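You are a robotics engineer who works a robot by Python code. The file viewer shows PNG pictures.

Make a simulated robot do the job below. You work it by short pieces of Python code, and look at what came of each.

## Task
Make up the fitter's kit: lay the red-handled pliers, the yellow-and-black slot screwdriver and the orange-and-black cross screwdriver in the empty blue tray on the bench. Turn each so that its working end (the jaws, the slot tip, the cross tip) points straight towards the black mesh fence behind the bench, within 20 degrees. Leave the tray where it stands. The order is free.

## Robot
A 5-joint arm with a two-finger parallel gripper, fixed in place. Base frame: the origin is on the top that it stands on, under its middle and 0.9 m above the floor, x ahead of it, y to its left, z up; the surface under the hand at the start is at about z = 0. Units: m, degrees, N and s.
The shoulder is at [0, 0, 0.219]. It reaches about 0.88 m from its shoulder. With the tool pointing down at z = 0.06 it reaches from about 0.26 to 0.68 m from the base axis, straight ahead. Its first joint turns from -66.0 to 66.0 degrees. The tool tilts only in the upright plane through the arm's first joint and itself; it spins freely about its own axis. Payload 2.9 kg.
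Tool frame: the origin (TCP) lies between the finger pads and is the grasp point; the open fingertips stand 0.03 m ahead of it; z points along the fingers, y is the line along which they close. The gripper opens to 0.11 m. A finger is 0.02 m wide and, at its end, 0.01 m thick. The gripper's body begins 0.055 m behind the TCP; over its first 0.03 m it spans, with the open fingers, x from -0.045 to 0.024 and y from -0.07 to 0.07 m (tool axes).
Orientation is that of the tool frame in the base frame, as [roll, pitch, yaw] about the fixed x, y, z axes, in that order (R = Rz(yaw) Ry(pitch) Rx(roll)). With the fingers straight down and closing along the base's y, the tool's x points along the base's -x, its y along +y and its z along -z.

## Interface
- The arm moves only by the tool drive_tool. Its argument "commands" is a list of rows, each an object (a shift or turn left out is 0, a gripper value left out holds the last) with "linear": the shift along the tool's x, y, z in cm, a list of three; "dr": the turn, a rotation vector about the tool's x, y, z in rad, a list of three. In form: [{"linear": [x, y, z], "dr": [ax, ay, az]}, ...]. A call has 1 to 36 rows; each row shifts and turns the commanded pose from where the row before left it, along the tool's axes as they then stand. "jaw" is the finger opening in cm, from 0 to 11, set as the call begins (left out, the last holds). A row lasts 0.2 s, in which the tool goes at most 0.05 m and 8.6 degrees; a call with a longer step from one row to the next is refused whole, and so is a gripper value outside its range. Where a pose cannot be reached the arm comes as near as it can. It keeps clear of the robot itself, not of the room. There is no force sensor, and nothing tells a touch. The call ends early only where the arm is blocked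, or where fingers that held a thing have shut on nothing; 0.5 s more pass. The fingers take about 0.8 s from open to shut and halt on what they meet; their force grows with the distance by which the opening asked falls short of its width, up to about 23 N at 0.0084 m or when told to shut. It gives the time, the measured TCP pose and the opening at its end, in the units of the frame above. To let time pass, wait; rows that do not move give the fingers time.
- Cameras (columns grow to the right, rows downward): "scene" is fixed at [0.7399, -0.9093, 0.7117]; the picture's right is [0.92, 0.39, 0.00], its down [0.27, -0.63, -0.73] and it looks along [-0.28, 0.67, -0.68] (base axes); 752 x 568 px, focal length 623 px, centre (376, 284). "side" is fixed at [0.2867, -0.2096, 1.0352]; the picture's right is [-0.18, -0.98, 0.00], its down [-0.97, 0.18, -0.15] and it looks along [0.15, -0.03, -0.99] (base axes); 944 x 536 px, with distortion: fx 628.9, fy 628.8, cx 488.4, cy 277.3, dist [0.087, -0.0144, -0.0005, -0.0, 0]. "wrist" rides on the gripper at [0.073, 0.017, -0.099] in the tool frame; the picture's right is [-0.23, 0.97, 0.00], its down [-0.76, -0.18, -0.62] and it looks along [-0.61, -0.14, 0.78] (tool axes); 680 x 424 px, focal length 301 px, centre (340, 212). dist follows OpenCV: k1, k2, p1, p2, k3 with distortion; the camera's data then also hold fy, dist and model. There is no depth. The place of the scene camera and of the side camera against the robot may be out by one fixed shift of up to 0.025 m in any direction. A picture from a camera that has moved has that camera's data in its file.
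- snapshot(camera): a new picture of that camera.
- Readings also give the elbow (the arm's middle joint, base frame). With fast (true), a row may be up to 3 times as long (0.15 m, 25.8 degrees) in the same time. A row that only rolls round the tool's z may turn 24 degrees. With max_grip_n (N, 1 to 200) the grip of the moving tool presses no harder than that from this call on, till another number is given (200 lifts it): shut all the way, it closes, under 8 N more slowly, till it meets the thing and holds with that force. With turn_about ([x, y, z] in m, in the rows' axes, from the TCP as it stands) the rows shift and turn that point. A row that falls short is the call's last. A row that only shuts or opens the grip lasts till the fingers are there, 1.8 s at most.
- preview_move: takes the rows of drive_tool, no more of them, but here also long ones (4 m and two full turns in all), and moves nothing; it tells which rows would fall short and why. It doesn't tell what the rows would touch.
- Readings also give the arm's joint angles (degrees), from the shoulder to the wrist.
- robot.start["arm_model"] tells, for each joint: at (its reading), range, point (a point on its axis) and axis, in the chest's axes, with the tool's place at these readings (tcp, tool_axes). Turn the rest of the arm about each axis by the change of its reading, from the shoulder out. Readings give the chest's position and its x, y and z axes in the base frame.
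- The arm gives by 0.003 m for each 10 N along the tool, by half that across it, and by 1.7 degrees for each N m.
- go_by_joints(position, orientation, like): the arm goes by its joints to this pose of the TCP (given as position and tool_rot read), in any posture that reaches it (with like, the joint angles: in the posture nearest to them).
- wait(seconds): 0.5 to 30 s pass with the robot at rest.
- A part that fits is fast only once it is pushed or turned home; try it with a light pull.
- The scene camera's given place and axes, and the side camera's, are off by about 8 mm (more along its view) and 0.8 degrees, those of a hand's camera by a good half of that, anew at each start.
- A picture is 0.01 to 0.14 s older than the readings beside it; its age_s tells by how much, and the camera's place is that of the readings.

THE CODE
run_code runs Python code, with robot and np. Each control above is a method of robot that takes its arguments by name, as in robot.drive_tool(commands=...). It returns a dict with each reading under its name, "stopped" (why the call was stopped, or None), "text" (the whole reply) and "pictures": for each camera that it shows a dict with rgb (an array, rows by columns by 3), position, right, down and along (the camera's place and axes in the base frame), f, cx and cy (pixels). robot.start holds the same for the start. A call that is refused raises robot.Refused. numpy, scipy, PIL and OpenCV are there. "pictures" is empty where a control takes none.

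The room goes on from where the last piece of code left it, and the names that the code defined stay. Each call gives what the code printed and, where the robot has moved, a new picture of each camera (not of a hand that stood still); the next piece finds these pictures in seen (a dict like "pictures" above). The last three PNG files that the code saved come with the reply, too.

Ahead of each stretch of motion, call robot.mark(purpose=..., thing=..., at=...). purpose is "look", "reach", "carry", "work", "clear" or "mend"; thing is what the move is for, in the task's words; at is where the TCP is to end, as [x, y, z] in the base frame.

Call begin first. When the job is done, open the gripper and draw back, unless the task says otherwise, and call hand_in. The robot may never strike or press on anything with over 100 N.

Request:
begin()

```text
The code runs in /workdir/runs/start0.
clock: 0.0
position: [0.2522, -0.3185, 0.2838]
tool_rot: [-180.0, 0.0, 179.9]
finger_gap: 0.1102
joint angles: [51.5, 7.5, 0.0, 99.0, 0.0, 73.5, -51.6]
elbow: [0.0448, -0.0578, 0.5521]
chest position: [0.0008, 0.0006, 0.2194]
chest axes: [[1.0, 0.0004, 0.0], [-0.0004, 1.0, 0.0], [0.0, 0.0, 1.0]]
at 0 s; pictures: scene, wrist, side
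```

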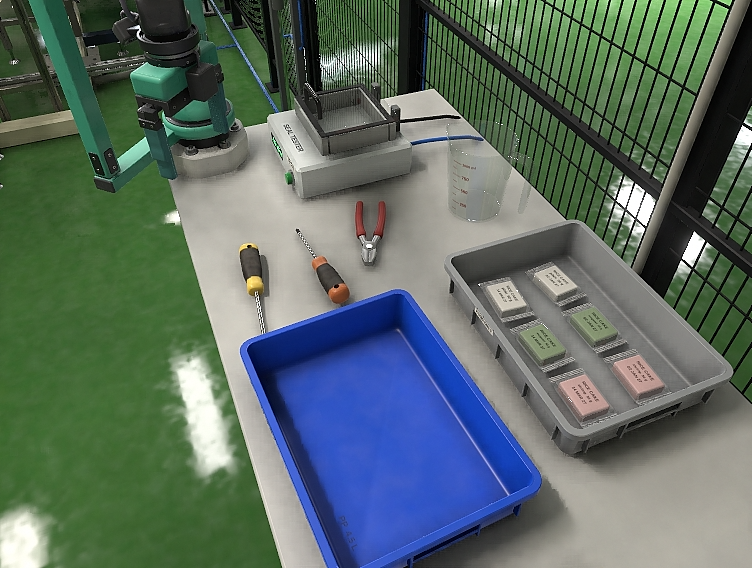

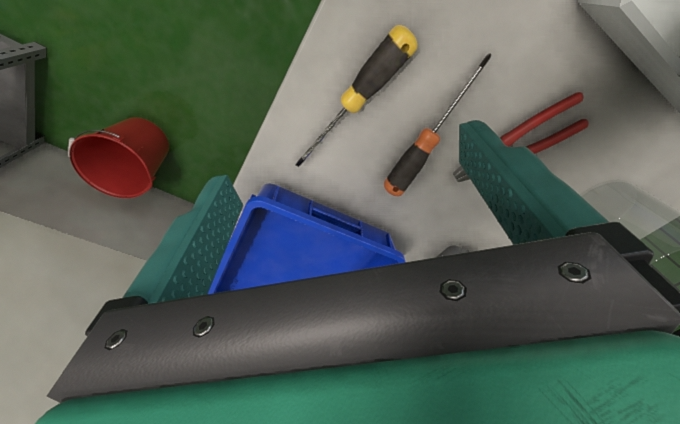

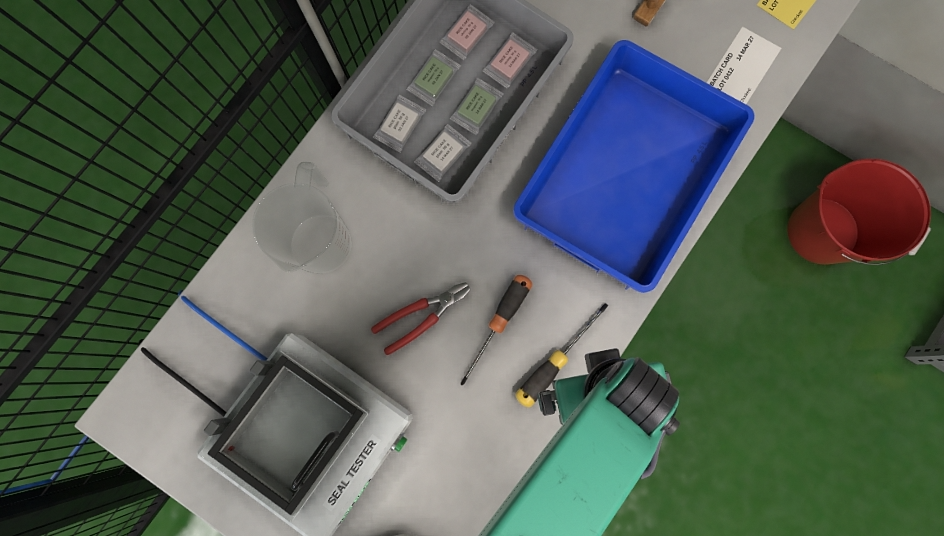

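```python
import numpy as np, cv2
from PIL import Image
s=robot.start
for k,v in s.items():
    if k!='pictures': print(k,':',v)
for c,p in s['pictures'].items():
    print(c,{k:(v if k!='rgb' else v.shape) for k,v in p.items()})
print([m for m in dir(robot) if not m.startswith('_')])
def crop(p,box,z,name):
    im=Image.fromarray(p['rgb'].astype(np.uint8)).crop(box); im=im.resize((im.width*z,im.height*z),Image.BICUBIC); im.save(name)
P0=s['pictures']
crop(P0['side'],(350,250,630,430),5,'a.png')
crop(P0['scene'],(220,180,420,350),6,'b.png')
crop(P0['wrist'],(280,10,610,220),4,'c.png')
```

```text
stopped : None
text : clock: 0.0
position: [0.2522, -0.3185, 0.2838]
tool_rot: [-180.0, 0.0, 179.9]
finger_gap: 0.1102
joint angles: [51.5, 7.5, 0.0, 99.0, 0.0, 73.5, -51.6]
elbow: [0.0448, -0.0578, 0.5521]
chest position: [0.0008, 0.0006, 0.2194]
chest axes: [[1.0, 0.0004, 0.0], [-0.0004, 1.0, 0.0], [0.0, 0.0, 1.0]]
clock : 0.0
position : [0.2522, -0.3185, 0.2838]
tool_rot : [-180.0, 0.0, 179.9]
finger_gap : 0.1102
joint angles : [51.5, 7.5, 0.0, 99.0, 0.0, 73.5, -51.6]
elbow : [0.0448, -0.0578, 0.5521]
chest position : [0.0008, 0.0006, 0.2194]
chest axes : [[1.0, 0.0004, 0.0], [-0.0004, 1.0, 0.0], [0.0, 0.0, 1.0]]
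arm_model : {'at': [51.54, 7.47, 0.0, 98.98, 0.0, 73.55, -51.56], 'range': [[-64.0, 64.0], [-84.0, 118.0], [0.0, 0.0], [2.0, 147.0], [0.0, 0.0], [-107.0, 124.0], [-172.0, 172.0]], 'point': [[0.0, 0.0, -0.119], [0.0, 0.0, 0.0], [0.0082, -0.0104, 0.1011], [0.0454, -0.0572, 0.3333], [0.1155, -0.1454, 0.3304], [0.2534, -0.319, 0.265], [0.2534, -0.319, 0.199]], 'axis': [[0.0, 0.0, -1.0], [0.783, 0.622, 0.0], [0.0, 0.0, 0.0], [0.783, 0.622, 0.0], [0.0, 0.0, 0.0], [0.783, 0.622, 0.0], [0.0001, -0.0001, -1.0]], 'slides': [False, False, False, False, False, False, False], 'tcp': [0.2534, -0.319, 0.064], 'tool_axes': [[-1.0, -0.0004, -0.0001], [-0.0004, 1.0, -0.0001], [0.0001, -0.0001, -1.0]]}
scene {'position': array([ 0.7399, -0.9093,  0.7117]), 'right': array([0.9211, 0.3893, 0.    ]), 'down': array([ 0.2663, -0.63  , -0.7295]), 'along': array([-0.284 ,  0.6719, -0.684 ]), 'f': 623.2, 'cx': 376.0, 'cy': 284.0, 'age_s': 0.037, 'rgb': (568, 752, 3)}
wrist {'position': array([ 0.1808, -0.3016,  0.3813]), 'right': array([ 2.263e-01,  9.740e-01, -6.000e-04]), 'down': array([ 0.7616, -0.1767,  0.6235]), 'along': array([ 0.6073, -0.1415, -0.7818]), 'f': 301.0, 'cx': 340.0, 'cy': 212.0, 'age_s': 0.041, 'rgb': (424, 680, 3)}
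side {'position': array([ 0.2867, -0.2096,  1.0352]), 'right': array([-0.1848, -0.9828,  0.    ]), 'down': array([-0.9711,  0.1826, -0.1535]), 'along': array([ 0.1508, -0.0284, -0.9882]), 'f': 628.9, 'cx': 488.4, 'cy': 277.3, 'fy': 628.8, 'dist': array([ 0.087 , -0.0144, -0.0005, -0.    ,  0.    ]), 'model': 'radial', 'age_s': 0.022, 'rgb': (536, 944, 3)}
['Refused', 'start']
at 0 s; pictures: a.png, b.png, c.png
```

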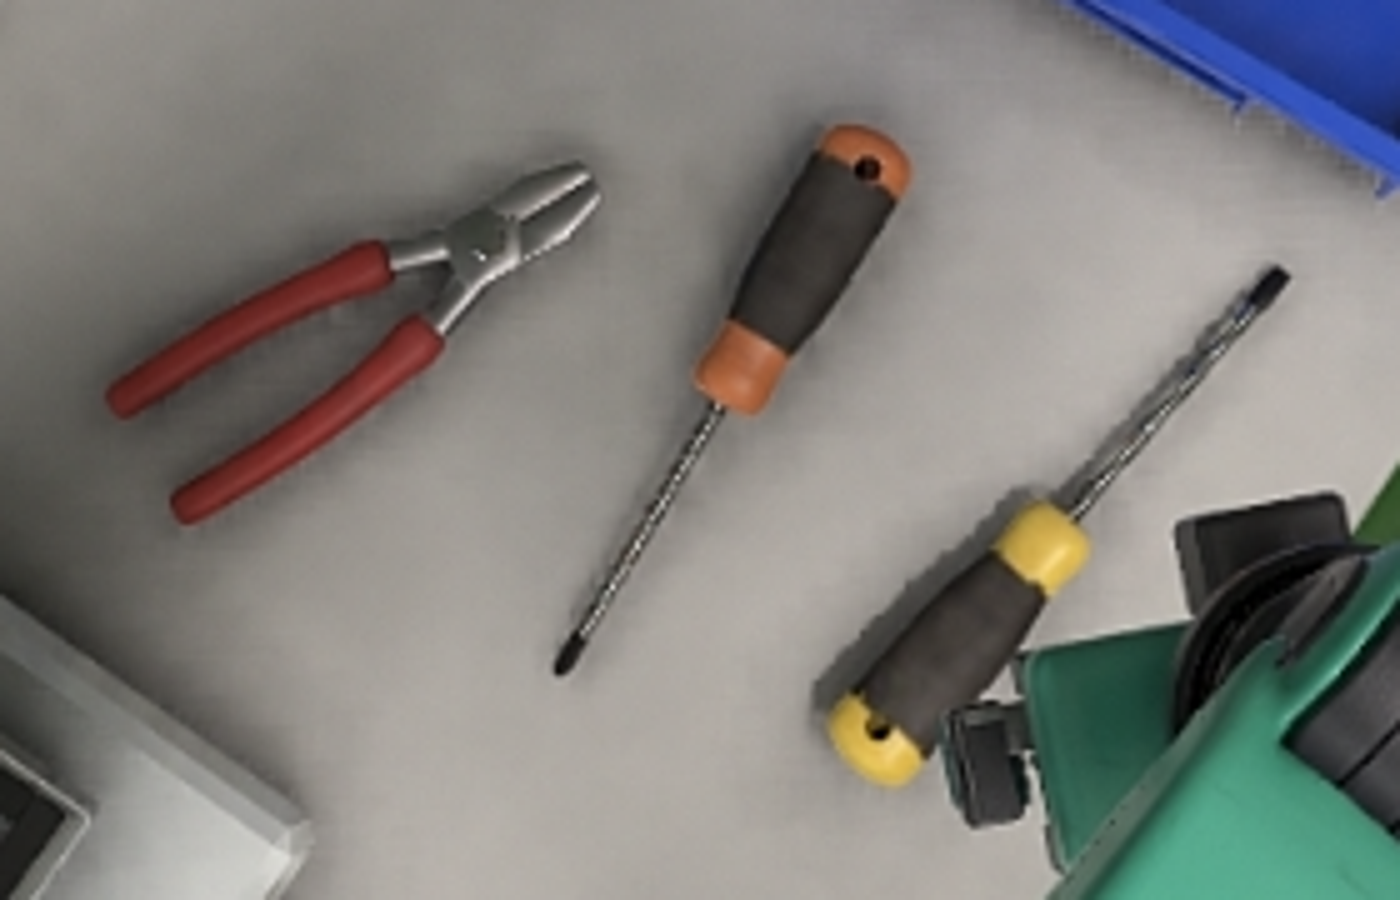

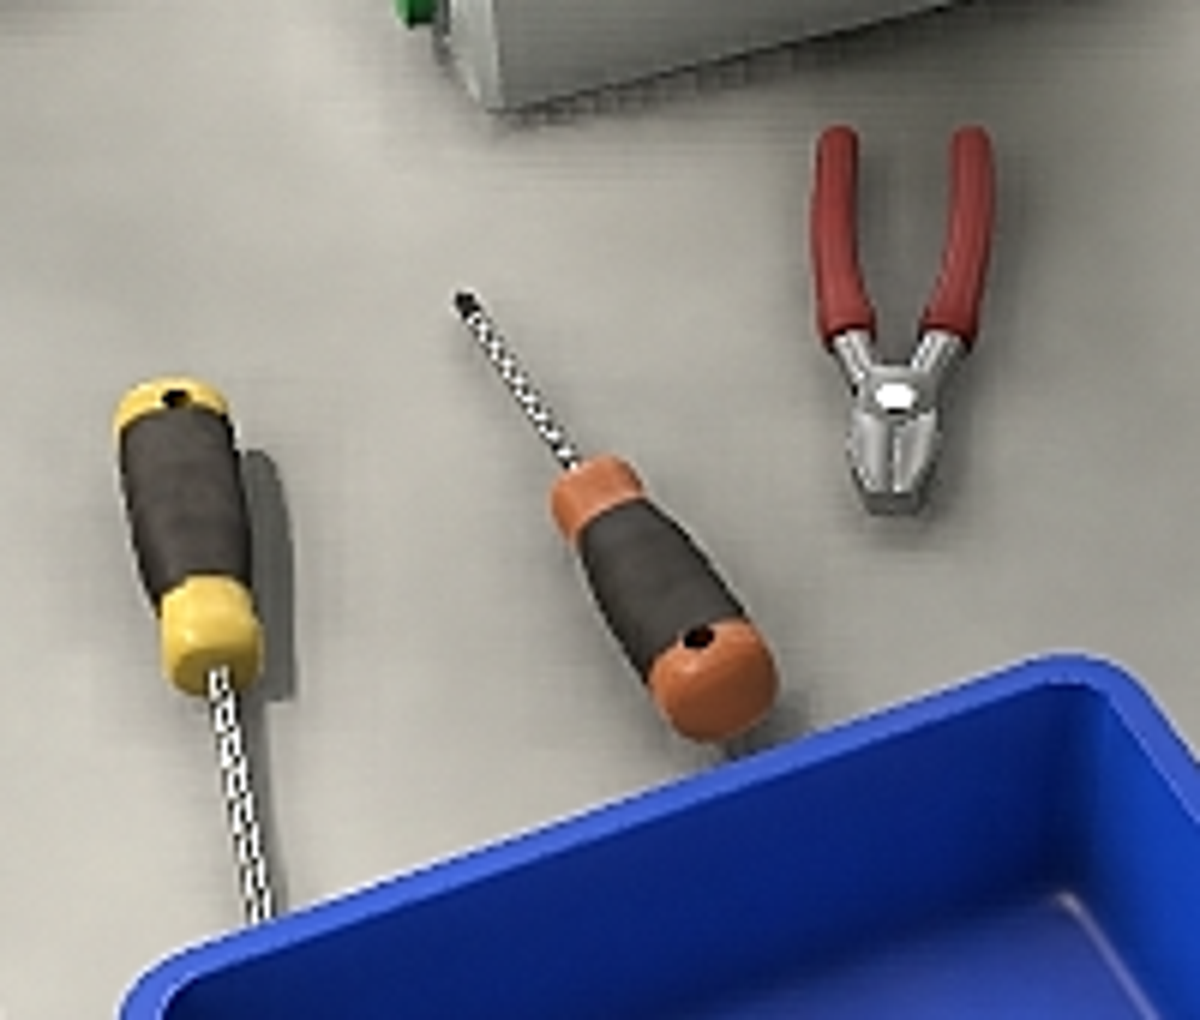

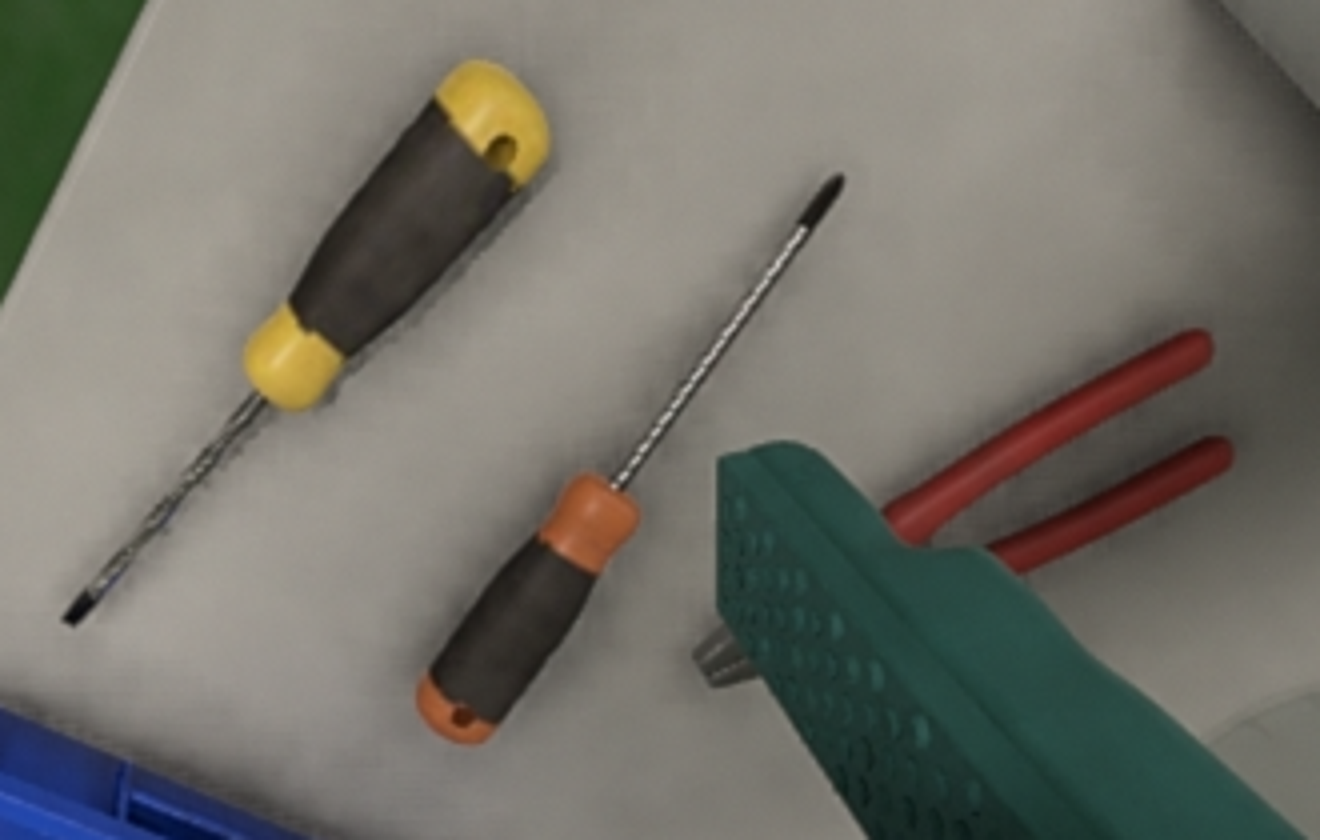

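```python
from scipy.spatial.transform import Rotation as Rot
np.set_printoptions(precision=4,suppress=True)
def ray(p,u,v):
    if 'dist' in p:
        K=np.array([[p['f'],0,p['cx']],[0,p['fy'],p['cy']],[0,0,1]])
        x,y=cv2.undistortPoints(np.array([[[u,v]]],float),K,np.array(p['dist'],float))[0,0]
    else: x=(u-p['cx'])/p['f']; y=(v-p['cy'])/p['f']
    d=x*np.array(p['right'])+y*np.array(p['down'])+np.array(p['along'])
    return np.array(p['position']),d/np.linalg.norm(d)
def onz(p,u,v,z):
    o,d=ray(p,u,v); return o+d*(z-o[2])/d[2]
def proj(p,X):
    d=np.array(X)-p['position']; c=np.array([d@p['right'],d@p['down'],d@p['along']])
    if 'dist' in p:
        K=np.array([[p['f'],0,p['cx']],[0,p['fy'],p['cy']],[0,0,1]])
        return cv2.projectPoints(c[None],np.zeros(3),np.zeros(3),K,np.array(p['dist'],float))[0][0,0]
    return np.array([p['cx']+p['f']*c[0]/c[2],p['cy']+p['f']*c[1]/c[2]])
def tri(obs):
    A=np.zeros((3,3));b=np.zeros(3);rs=[]
    for p,u,v in obs:
        o,d=ray(p,u,v);M=np.eye(3)-np.outer(d,d);A+=M;b+=M@o;rs.append((o,M))
    X=np.linalg.solve(A,b)
    return X,np.array([np.linalg.norm(M@(X-o)) for o,M in rs])
sd=lambda x,y:(350+x/5,250+y/5)
sc=lambda x,y:(220+x/6,180+y/6)
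wr=lambda x,y:(280+x/4,10+y/4)
F={
'y_hole':dict(side=sd(880,730),scene=sc(175,398),wrist=wr(500,153)),
'y_tip':dict(side=sd(1281,270),wrist=wr(69,621)),
'y_neck':dict(side=sd(1072,518),scene=sc(217,672),wrist=wr(262,395)),
'o_hole':dict(side=sd(867,168),scene=sc(698,637),wrist=wr(461,716)),
'o_tip':dict(side=sd(559,674),scene=sc(457,290),wrist=wr(843,174)),
'o_neck':dict(side=sd(721,404),scene=sc(578,470),wrist=wr(617,488)),
'p_h1':dict(side=sd(112,405),scene=sc(972,130),wrist=wr(1230,450)),
'p_h2':dict(side=sd(176,512),scene=sc(838,130),wrist=wr(1210,343)),
'p_tip':dict(side=sd(592,175),scene=sc(893,495)),
}
for k,f in F.items():
    print(k,*tri([(P0[c],*uv) for c,uv in f.items()]))
    z=0.028 if 'hole' in k else 0.012
    for c,uv in f.items(): print('    ',c,onz(P0[c],*uv,z))
crop(P0['side'],(490,20,780,310),4,'a.png')
crop(P0['scene'],(220,270,560,568),4,'b.png')
crop(P0['wrist'],(190,160,430,310),5,'c.png')
```

```text
y_hole [ 0.2456 -0.2597  0.0594] [0.0004 0.0066 0.007 ]
     side [ 0.2441 -0.2617  0.028 ]
     scene [ 0.219  -0.2354  0.028 ]
     wrist [ 0.257  -0.2496  0.028 ]
y_tip [ 0.3639 -0.4097  0.0282] [0.0066 0.0066]
     side [ 0.364  -0.4196  0.012 ]
     wrist [ 0.3728 -0.4077  0.012 ]
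y_neck [ 0.2976 -0.3306  0.037 ] [0.0027 0.0061 0.0083]
     side [ 0.2978 -0.3364  0.012 ]
     scene [ 0.278 -0.315  0.012]
     wrist [ 0.3107 -0.325   0.012 ]
o_hole [ 0.4141 -0.2871  0.053 ] [0.0039 0.0037 0.0056]
     side [ 0.4198 -0.2923  0.028 ]
     scene [ 0.3996 -0.267   0.028 ]
     wrist [ 0.4324 -0.28    0.028 ]
o_tip [ 0.2783 -0.1673  0.0378] [0.0019 0.0037 0.0019]
     side [ 0.2796 -0.165   0.012 ]
     scene [ 0.2585 -0.1424  0.012 ]
     wrist [ 0.2871 -0.1555  0.012 ]
o_neck [ 0.3501 -0.2303  0.043 ] [0.0027 0.0038 0.0037]
     side [ 0.3547 -0.232   0.012 ]
     scene [ 0.3299 -0.2025  0.012 ]
     wrist [ 0.3662 -0.2196  0.012 ]
p_h1 [ 0.3859 -0.0435  0.0373] [0.0028 0.0032 0.0045]
     side [ 0.391  -0.0381  0.012 ]
     scene [ 0.3704 -0.0057  0.012 ]
     wrist [ 0.3972 -0.0299  0.012 ]
p_h2 [ 0.349  -0.0589  0.0383] [0.0031 0.0025 0.0036]
     side [ 0.3532 -0.053   0.012 ]
     scene [ 0.3311 -0.0223  0.012 ]
     wrist [ 0.3597 -0.0448  0.012 ]
p_tip [ 0.4311 -0.2052  0.0394] [0.0014 0.0014]
     side [ 0.4363 -0.2043  0.012 ]
     scene [ 0.4173 -0.1774  0.012 ]
at 0 s; pictures: a.png, b.png, c.png
```

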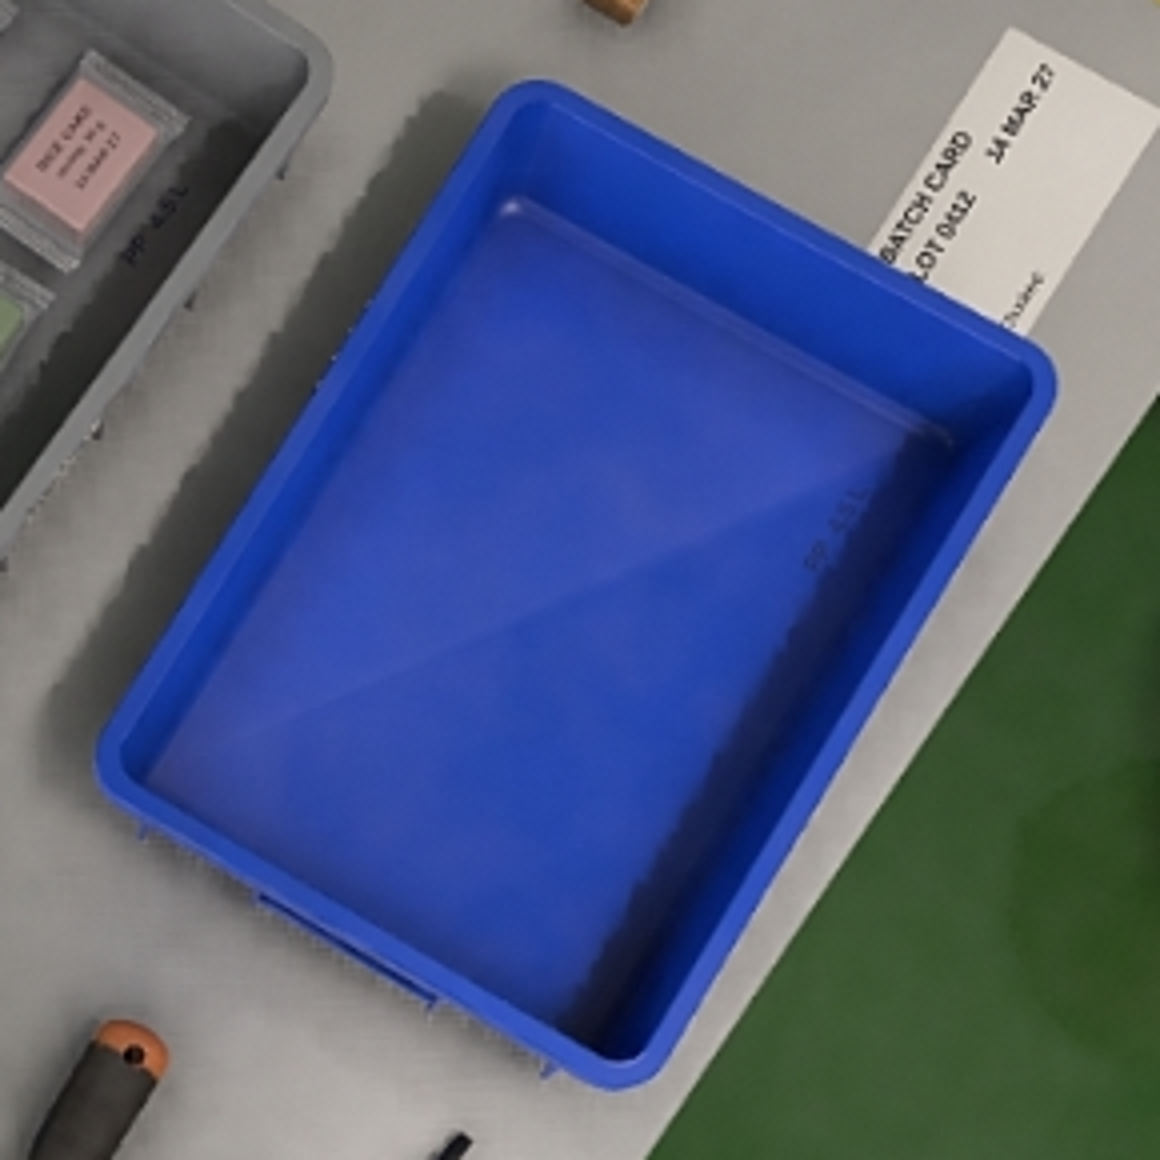

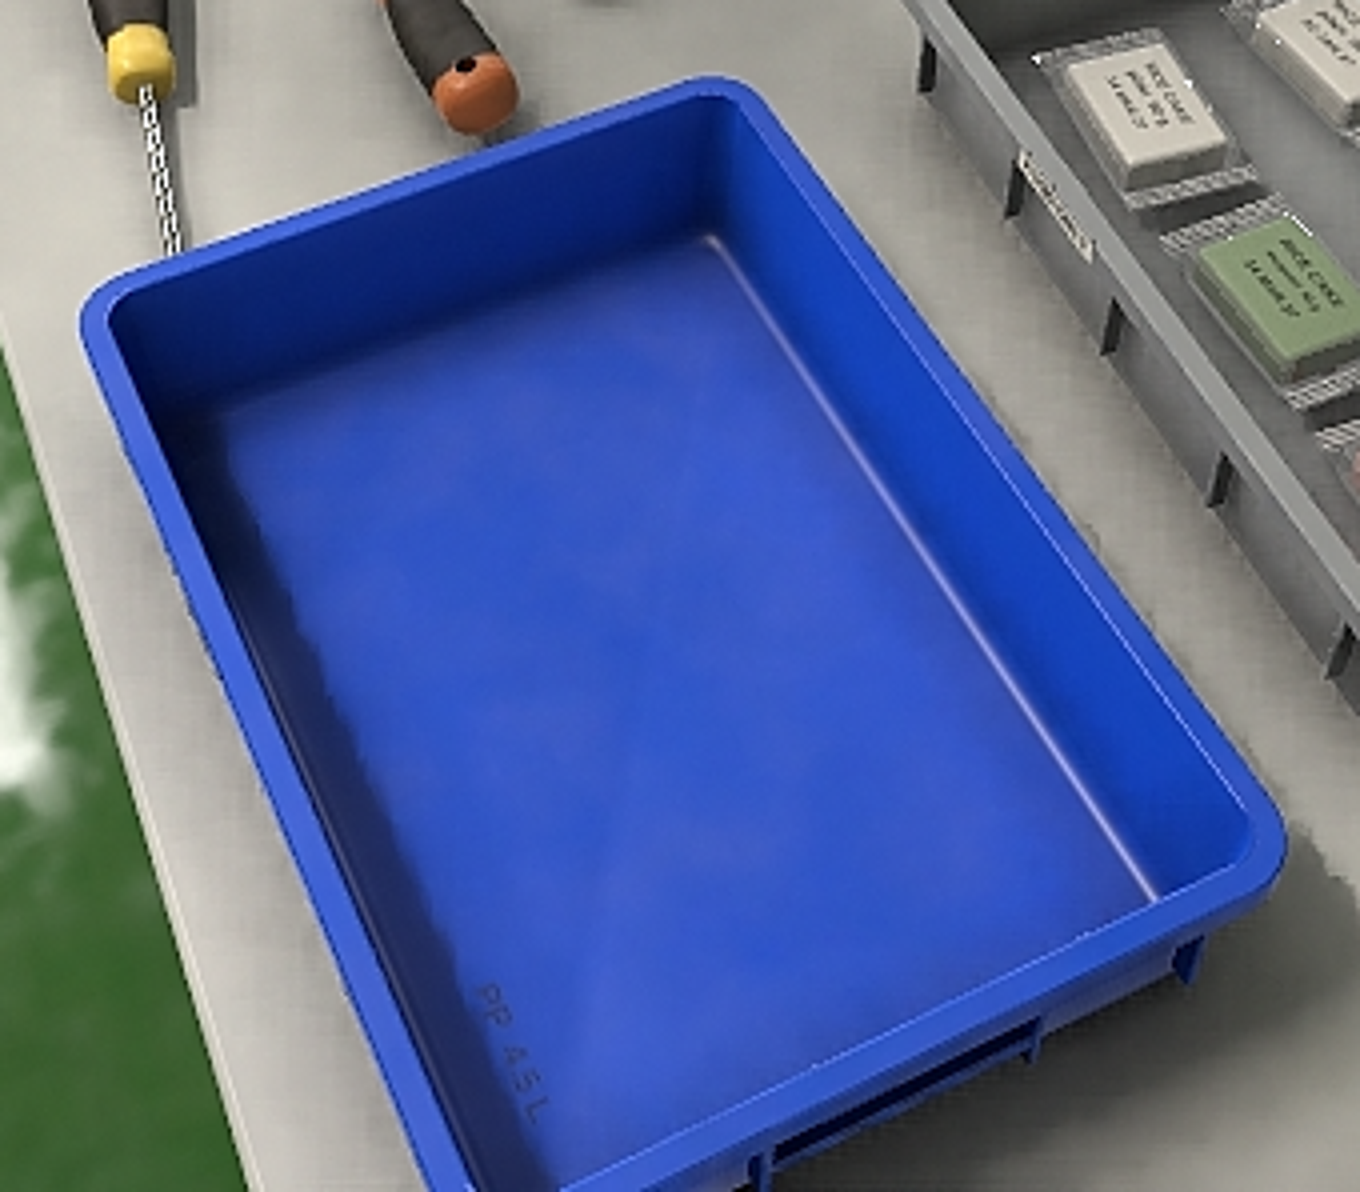

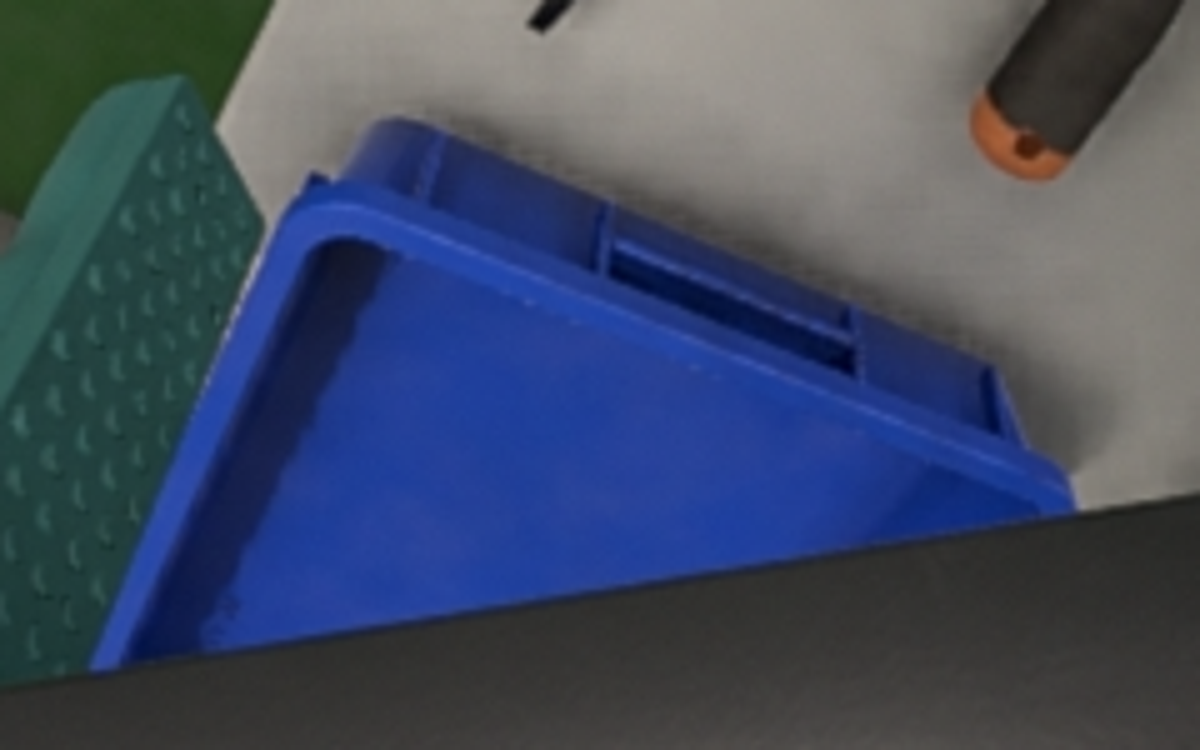

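```python
from scipy.optimize import least_squares
sd2=lambda x,y:(490+x/4,20+y/4)
sc2=lambda x,y:(220+x/4,270+y/4)
wr2=lambda x,y:(190+x/5,160+y/5)
F.update({
'tA':dict(side=sd2(121,765),scene=sc2(724,97)),
'tB':dict(side=sd2(622,1059),scene=sc2(111,308),wrist=wr2(322,243)),
'tD':dict(side=sd2(533,100),scene=sc2(1247,840)),
'PP':dict(side=sd2(815,565),scene=sc2(487,992)),
'L':dict(side=sd2(858,497),scene=sc2(535,1110)),
})
zpri={'y_neck':(0.014,0.003),'o_neck':(0.014,0.003),'p_h1':(0.007,0.003),'p_h2':(0.007,0.003),'PP':(0.003,0.002),'L':(0.003,0.002),'y_hole':(0.03,0.004),'o_hole':(0.029,0.004)}
def adj(p,t,r):
    q=dict(p);R=Rot.from_rotvec(r).as_matrix()
    q['position']=np.array(p['position'])+t
    for k in('right','down','along'): q[k]=R@np.array(p[k])
    return q
keys=list(F)
def unpack(x):
    sh=x[:3]
    C={'scene':adj(P0['scene'],sh+x[3:6],x[6:9]),'side':adj(P0['side'],sh+x[9:12],x[12:15]),'wrist':adj(P0['wrist'],x[15:18],x[18:21])}
    return C,dict(zip(keys,x[21:].reshape(-1,3)))
def res(x):
    C,X=unpack(x);r=[]
    for k in keys:
        for c,uv in F[k].items(): r+=list((proj(C[c],X[k])-uv)/0.8)
        if k in zpri: r.append((X[k][2]-zpri[k][0])/zpri[k][1])
    a=np.radians(0.6)
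    r+=list(x[:3]/0.013)+list(x[3:6]/0.007)+list(x[6:9]/a)+list(x[9:12]/0.007)+list(x[12:15]/a)+list(x[15:18]/0.0035)+list(x[18:21]/(a*.55))
    return np.array(r)
x0=np.r_[np.zeros(21),np.concatenate([tri([(P0[c],*uv) for c,uv in F[k].items()])[0] for k in keys])]
o=least_squares(res,x0,x_scale=0.01);print(o.cost,o.x[:21].reshape(-1,3))
C,X=unpack(o.x)
for k in keys: print(k,X[k])
zt=np.mean([X[k][2] for k in('tA','tB','tD')])
print('tC',onz(C['side'],*sd2(1033,372),zt))
for n,uv in dict(D=(510,207),C=(950,440)).items(): print('floor',n,onz(C['side'],*sd2(*uv),0.005))
print('floorA',onz(C['scene'],*sc2(711,238),0.005))
def ang(a,b): return np.degrees(np.arctan2(b[1]-a[1],b[0]-a[0]))
for n,c,a,b in [('front','side',(651,310),(858,2)),('back','side',(75,427),(330,108)),('end','side',(75,427),(215,535)),('front','scene',(171,190),(282,566)),('back','scene',(436,90),(566,218)),('front','wrist',(321,2),(234,186))]:
    A=onz(C[c],*a,0);B=onz(C[c],*b,0);print(n,c,A,B,ang(A,B))
print('tray',ang(X['tA'],X['tD']),ang(X['tB'],X['tA']),np.linalg.norm(X['tA']-X['tB']),np.linalg.norm(X['tA']-X['tD']))
crop(P0['scene'],(60,0,280,220),5,'a.png')
print(proj(C['scene'],[0,0,0]),proj(C['scene'],[0.2522,-0.3185-0.06,0.2538]),proj(C['scene'],[0.2522,-0.3185+0.06,0.2538]))
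```

```text
10.034903232645576 [[ 0.0118  0.0122  0.0016]
 [ 0.0034  0.0048 -0.003 ]
 [-0.0215 -0.0044 -0.0051]
 [ 0.     -0.0013  0.0034]
 [ 0.001   0.0015  0.0039]
 [-0.0009 -0.0009 -0.0004]
 [ 0.0055 -0.0007 -0.0027]]
y_hole [ 0.2555 -0.2496  0.0308]
y_tip [ 0.3762 -0.4098  0.0027]
y_neck [ 0.3094 -0.3244  0.0129]
o_hole [ 0.4303 -0.2799  0.0301]
o_tip [ 0.2892 -0.1519  0.0053]
o_neck [ 0.3645 -0.2197  0.0152]
p_h1 [ 0.4017 -0.024   0.0065]
p_h2 [ 0.3633 -0.0392  0.0065]
p_tip [ 0.4472 -0.1918  0.0116]
tA [ 0.5413 -0.2936  0.0678]
tB [ 0.3893 -0.4643  0.0697]
tD [ 0.7809 -0.5105  0.0698]
PP [ 0.5882 -0.6045  0.0037]
L [ 0.6148 -0.6298  0.0023]
tC [ 0.6308 -0.6804  0.0691]
floor D [ 0.7683 -0.5115  0.005 ]
floor C [ 0.6302 -0.6718  0.005 ]
floorA [ 0.5431 -0.3063  0.005 ]
front side [ 0.3534 -0.4809  0.    ] [ 0.8114 -0.9384  0.    ] -44.97130306284129
back side [0.3398 0.4503 0.    ] [ 0.7957 -0.0116  0.    ] -45.372130852686176
end side [0.3398 0.4503 0.    ] [0.1379 0.2584 0.    ] -136.46236868668885
front scene [ 0.0074 -0.1348  0.    ] [ 0.5491 -0.6785  0.    ] -45.10186481981081
back scene [0.3511 0.442  0.    ] [0.7274 0.067  0.    ] -44.8967406284971
front wrist [ 0.1994 -0.3254  0.    ] [ 0.3896 -0.5143 -0.    ] -44.814693419635816
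tray -42.15260272249592 48.31594235062061 0.22859744761933065 0.32318798034351215
[207.0434 153.6795] [169.134  174.5667] [220.6047 129.2301]
at 0 s; pictures: a.png
```

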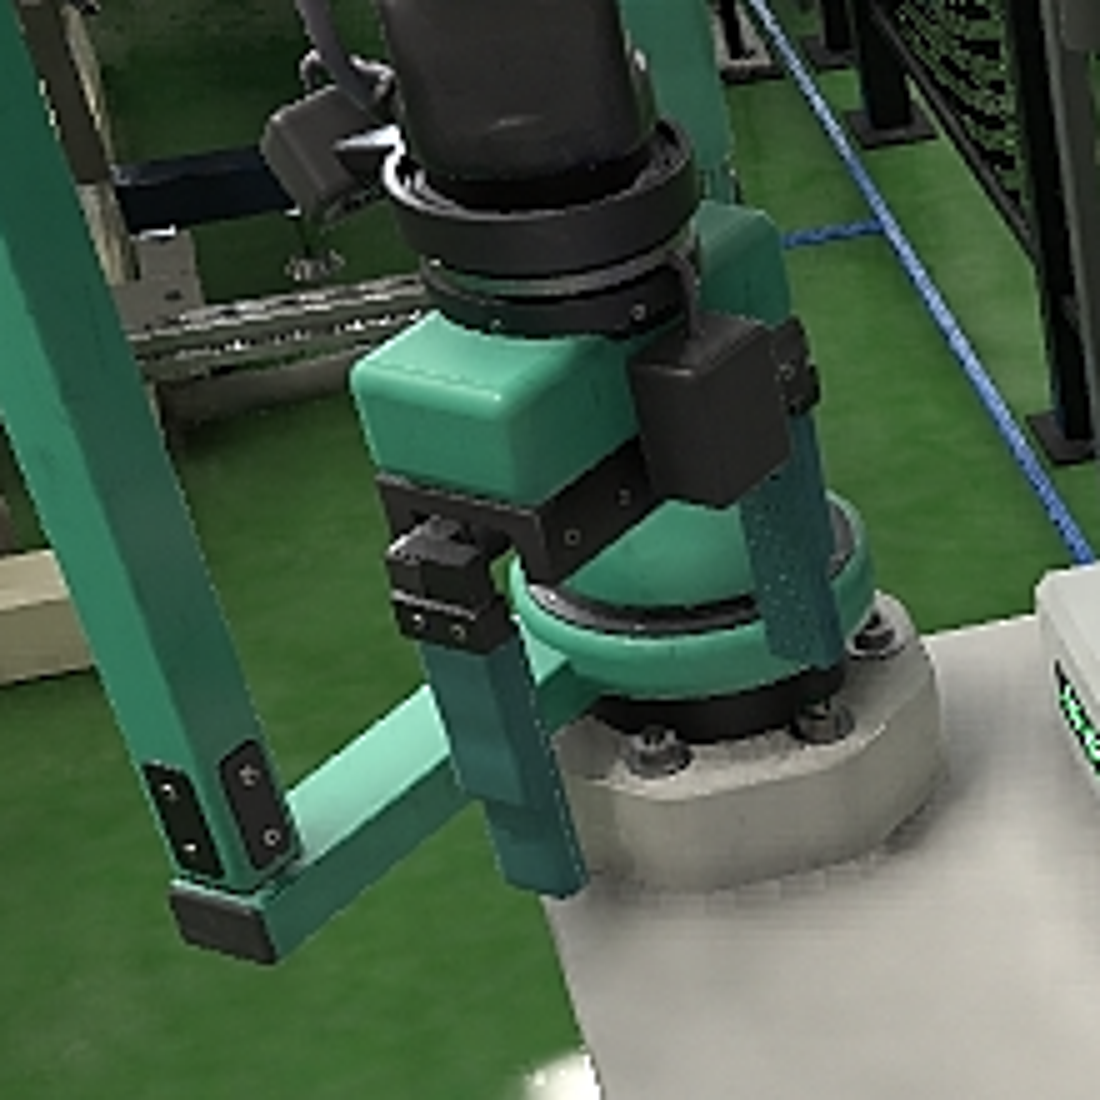

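```python
def projN(p,Xs):
    d=Xs-np.array(p['position']); c=np.c_[d@p['right'],d@p['down'],d@p['along']]
    x=c[:,0]/c[:,2];y=c[:,1]/c[:,2]
    if 'dist' in p:
        k1,k2,p1,p2,k3=p['dist'];r2=x*x+y*y;g=1+k1*r2+k2*r2*r2
        x,y=x*g+2*p1*x*y+p2*(r2+2*x*x),y*g+p1*(r2+2*y*y)+2*p2*x*y
    return np.c_[p['cx']+p['f']*x,p['cy']+p.get('fy',p['f'])*y]
def rect(p,org,deg,z,ur,vr,s=3000,step=0.02,gain=1):
    a=np.radians(deg);U=np.array([np.cos(a),np.sin(a),0]);V=np.array([-np.sin(a),np.cos(a),0])
    us=np.arange(ur[0],ur[1],1/s);vs=np.arange(vr[1],vr[0],-1/s)
    uu,vv=np.meshgrid(us,vs)
    Xs=np.array([org[0],org[1],z])+uu.reshape(-1,1)*U+vv.reshape(-1,1)*V
    m=projN(p,Xs).astype(np.float32).reshape(*uu.shape,2)
    im=cv2.remap(p['rgb'].astype(np.uint8),m[...,0]-.5,m[...,1]-.5,cv2.INTER_CUBIC)
    im=np.clip(im*float(gain),0,255).astype(np.uint8)
    ov=im.copy()
    for u in np.arange(np.ceil(ur[0]/step)*step,ur[1],step):
        x=int(round((u-ur[0])*s));cv2.line(ov,(x,0),(x,im.shape[0]),(255,255,0),1)
    for v in np.arange(np.ceil(vr[0]/step)*step,vr[1],step):
        y=int(round((vr[1]-v)*s));cv2.line(ov,(0,y),(im.shape[1],y),(255,255,0),1)
    im=cv2.addWeighted(im,.7,ov,.3,0)
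    for u in np.arange(np.ceil(ur[0]/step)*step,ur[1],step):
        cv2.putText(im,'%d'%round(u*1000),(int((u-ur[0])*s)+2,12),0,.4,(255,255,255),1)
    for v in np.arange(np.ceil(vr[0]/step)*step,vr[1],step):
        cv2.putText(im,'%d'%round(v*1000),(2,int((vr[1]-v)*s)-2),0,.4,(255,255,255),1)
    return im
TC=(X['tB']+X['tD'])/2;TA=-41.9;print(TC)
Image.fromarray(rect(C['side'],TC,TA,0.004,(-.2,.24),(-.15,.15),gain=1.3)).save('a.png')
Image.fromarray(rect(C['scene'],TC,TA,0.004,(-.24,.2),(-.15,.17))).save('b.png')
ya=ang(X['y_hole'],X['y_tip']);oa=ang(X['o_hole'],X['o_tip']);pm=(X['p_h1']+X['p_h2'])/2;pa=ang(pm,X['p_tip']);print(ya,oa,pa)
Image.fromarray(np.vstack([rect(C[c],o_,a_,z_,(-.125,.125),(-.03,.03),s=4000,step=.01) for c,o_,a_,z_ in [('side',X['y_neck'],ya,.013),('wrist',X['y_neck'],ya,.016),('side',X['o_neck'],oa,.013),('wrist',X['o_neck'],oa,.016),('side',(pm+X['p_tip'])/2,pa,.007)]])).save('c.png')
```

```text
[ 0.5851 -0.4874  0.0698]
-52.99970679012039 137.80849681810497 -67.97932542768862
at 0 s; pictures: a.png, b.png, c.png
```

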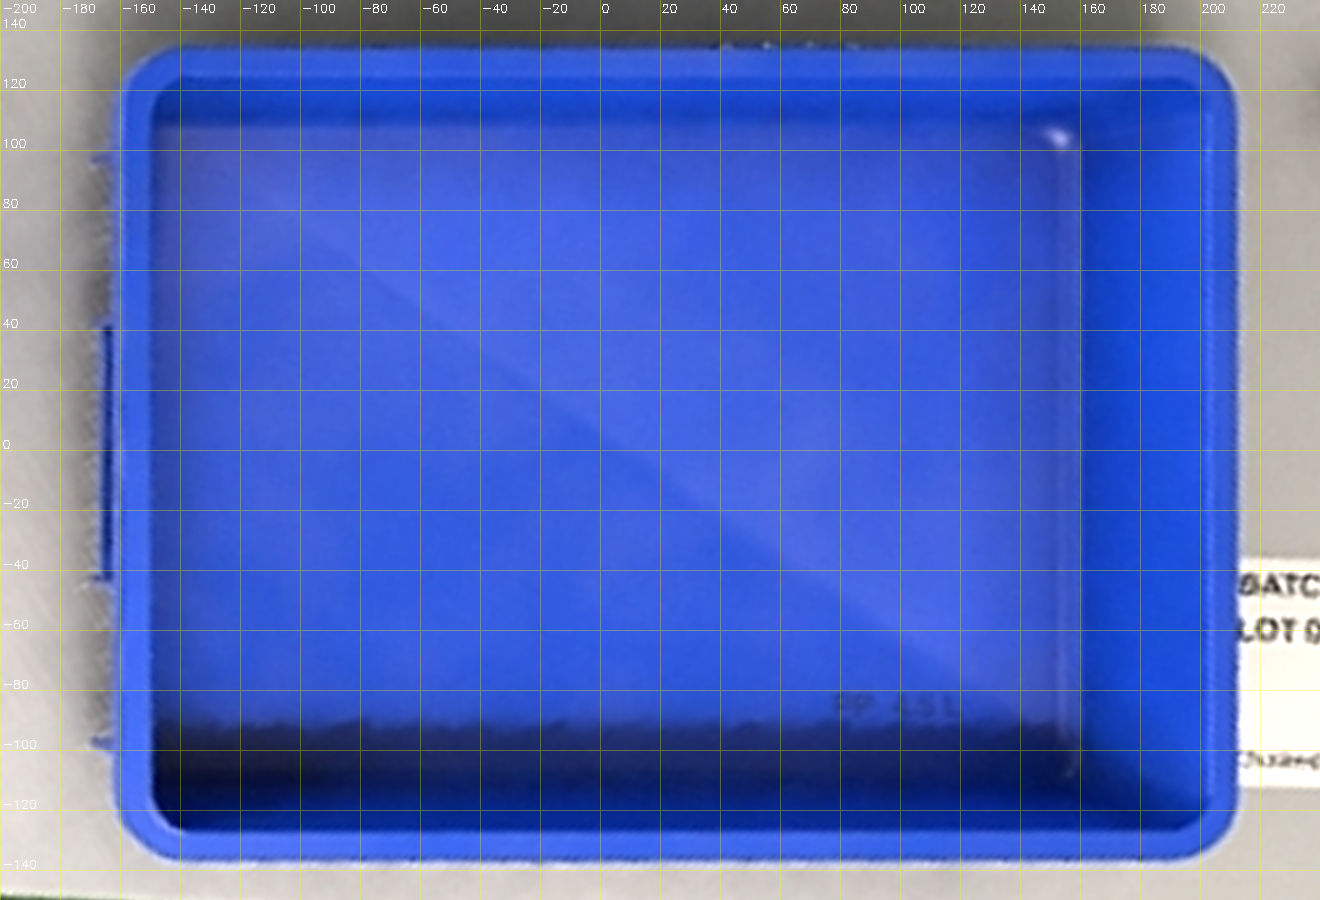

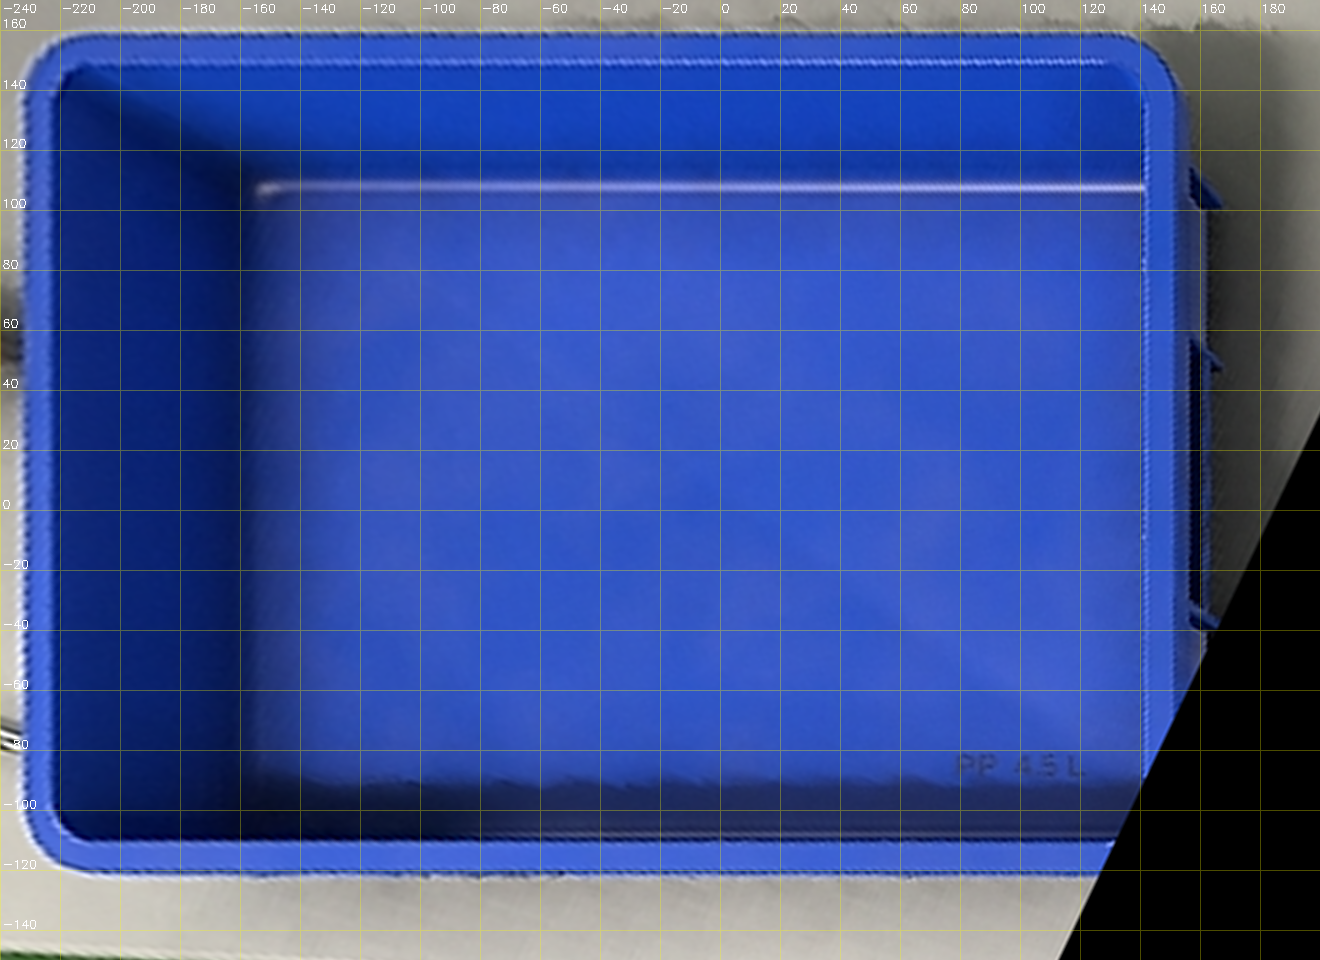

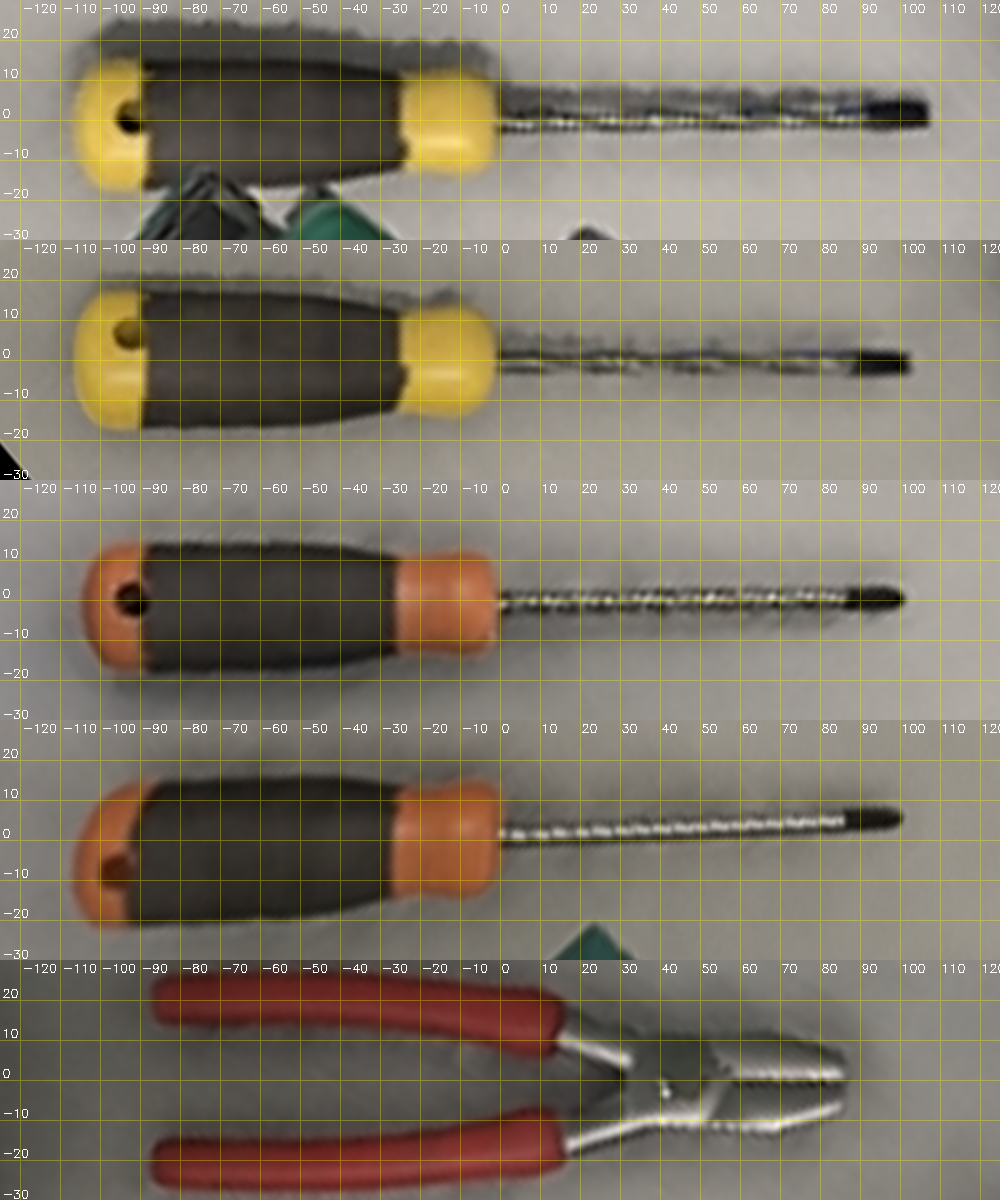

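```python
def Rof(q):
    x,y,z,psi,th=q;a=np.radians(psi);az=np.arctan2(y,x)
    R0=np.array([[np.cos(a),np.sin(a),0],[np.sin(a),-np.cos(a),0],[0,0,-1]]).T
    return Rot.from_rotvec(np.radians(th)*np.array([np.sin(az),-np.cos(az),0])).as_matrix()@R0
def rows_of(qs):
    out=[]
    for a,b in zip(qs[:-1],qs[1:]):
        Ra,Rb=Rof(a),Rof(b)
        out.append({'linear':(Ra.T@(np.array(b[:3])-a[:3])*100).tolist(),'dr':Rot.from_matrix(Ra.T@Rb).as_rotvec().tolist()})
    return out
def path(ws,vl=0.04,va=7.5,blend=0.35,ramp=2.0):
    ws=[np.array(w,float) for w in ws];pts=[ws[0]]
    cost=lambda a,b:max(np.linalg.norm(a[:3]-b[:3])/vl,np.degrees(Rot.from_matrix(Rof(a).T@Rof(b)).magnitude())/va)
    for i in range(1,len(ws)-1):
        l0,l1=cost(ws[i-1],ws[i]),cost(ws[i],ws[i+1]);m=blend*min(l0,l1)
        a=ws[i]+(ws[i-1]-ws[i])*m/l0;b=ws[i]+(ws[i+1]-ws[i])*m/l1
        pts+=list(np.linspace(pts[-1],a,30)[1:])
        pts+=[(1-t)**2*a+2*t*(1-t)*ws[i]+t*t*b for t in np.linspace(0,1,20)[1:]]
    pts+=list(np.linspace(pts[-1],ws[-1],30)[1:]);pts=np.array(pts)
    s=np.r_[0,np.cumsum([cost(a,b) for a,b in zip(pts[:-1],pts[1:])])]
    n=2
    while True:
        k=np.arange(n)+.5;w=np.minimum(1,np.minimum(k,n-k)/ramp)
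        if w.sum()>=s[-1]:break
        n+=1
    t=np.r_[0,np.cumsum(w)]/w.sum()*s[-1]
    return np.array([np.interp(t,s,pts[:,j]) for j in range(5)]).T
cur=np.array([0.2534,-0.319,0.283,180,0.])
def go(ws,vl=0.04,va=7.5,blend=0.35,**kw):
    global cur,last
    qs=path([cur]+list(ws),vl,va,blend);rows=rows_of(qs)
    last=robot.drive_tool(commands=rows,**kw);cur=qs[-1].copy()
    Rm=Rot.from_euler('xyz',last['tool_rot'],degrees=True).as_matrix()
    print(len(rows),'rows; cmd',cur,'err',np.array(last['position'])-cur[:3],np.degrees(Rot.from_matrix(Rm@Rof(cur).T).as_rotvec()),'gap',last['finger_gap'],'stopped',last['stopped'],last['joint angles'])
    return last
dirv=lambda d:np.array([np.cos(np.radians(d)),np.sin(np.radians(d)),0])
def tray(u,v,z): 
    p=TC+u*dirv(TA)+v*dirv(TA+90);p[2]=z;return p
def totray(p): d=np.array(p)-TC;return np.array([d@dirv(TA),d@dirv(TA+90),p[2]])
def wreach(q): return np.linalg.norm(np.array(q[:3])-0.201*Rof(q)[:,2]-[0,0,.219])
for u,v,z,psi,th in [(0.003,-.055,.046,45,26),(0.003,-.055,.14,45,26),(-.048,-.055,.042,225,12),(-.104,.02,.04,225,0)]:
    q=np.r_[tray(u,v,z),psi,th];print(q,wreach(q))
    print(robot.preview_move(commands=rows_of(np.linspace(cur,q,20)))['text'])
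og=X['o_neck']-0.056*dirv(oa)
robot.mark(purpose='reach',thing='orange-and-black cross screwdriver',at=[og[0],og[1],0.037])
r=go([[og[0],og[1],0.10,oa,0]],jaw=6.5)
print(r['text'])
```

```text
[ 0.5506 -0.5304  0.046  45.     26.    ] 0.6764455482535537
every row is in reach
[ 0.5506 -0.5304  0.14   45.     26.    ] 0.6839986909151243
every row is in reach
[  0.5127  -0.4963   0.042  225.      12.    ] 0.6720448180826061
every row is in reach
[  0.5211  -0.4031   0.04   225.       0.    ] 0.6591528221752131
every row is in reach
9 rows; cmd [  0.4059  -0.2573   0.1    137.8085   0.    ] err [ 0.0029 -0.0008  0.0013] [0.2013 0.2224 0.0915] gap 0.0652 stopped None [32.3, 31.4, 0.0, 97.9, 0.0, 50.9, 9.7]
clock: 2.4
position: [0.4088, -0.2581, 0.1013]
tool_rot: [180.0, -0.3, 137.9]
finger_gap: 0.0652
joint angles: [32.3, 31.4, 0.0, 97.9, 0.0, 50.9, 9.7]
elbow: [0.1714, -0.107, 0.4969]
joints allow a turn about the tool's z of: [160.0, -180.0]
chest position: [0.0008, 0.0006, 0.2194]
chest axes: [[1.0, 0.0, 0.0], [0.0, 1.0, 0.0], [0.0, 0.0, 1.0]]
at 2 s; pictures: scene, wrist, side
```

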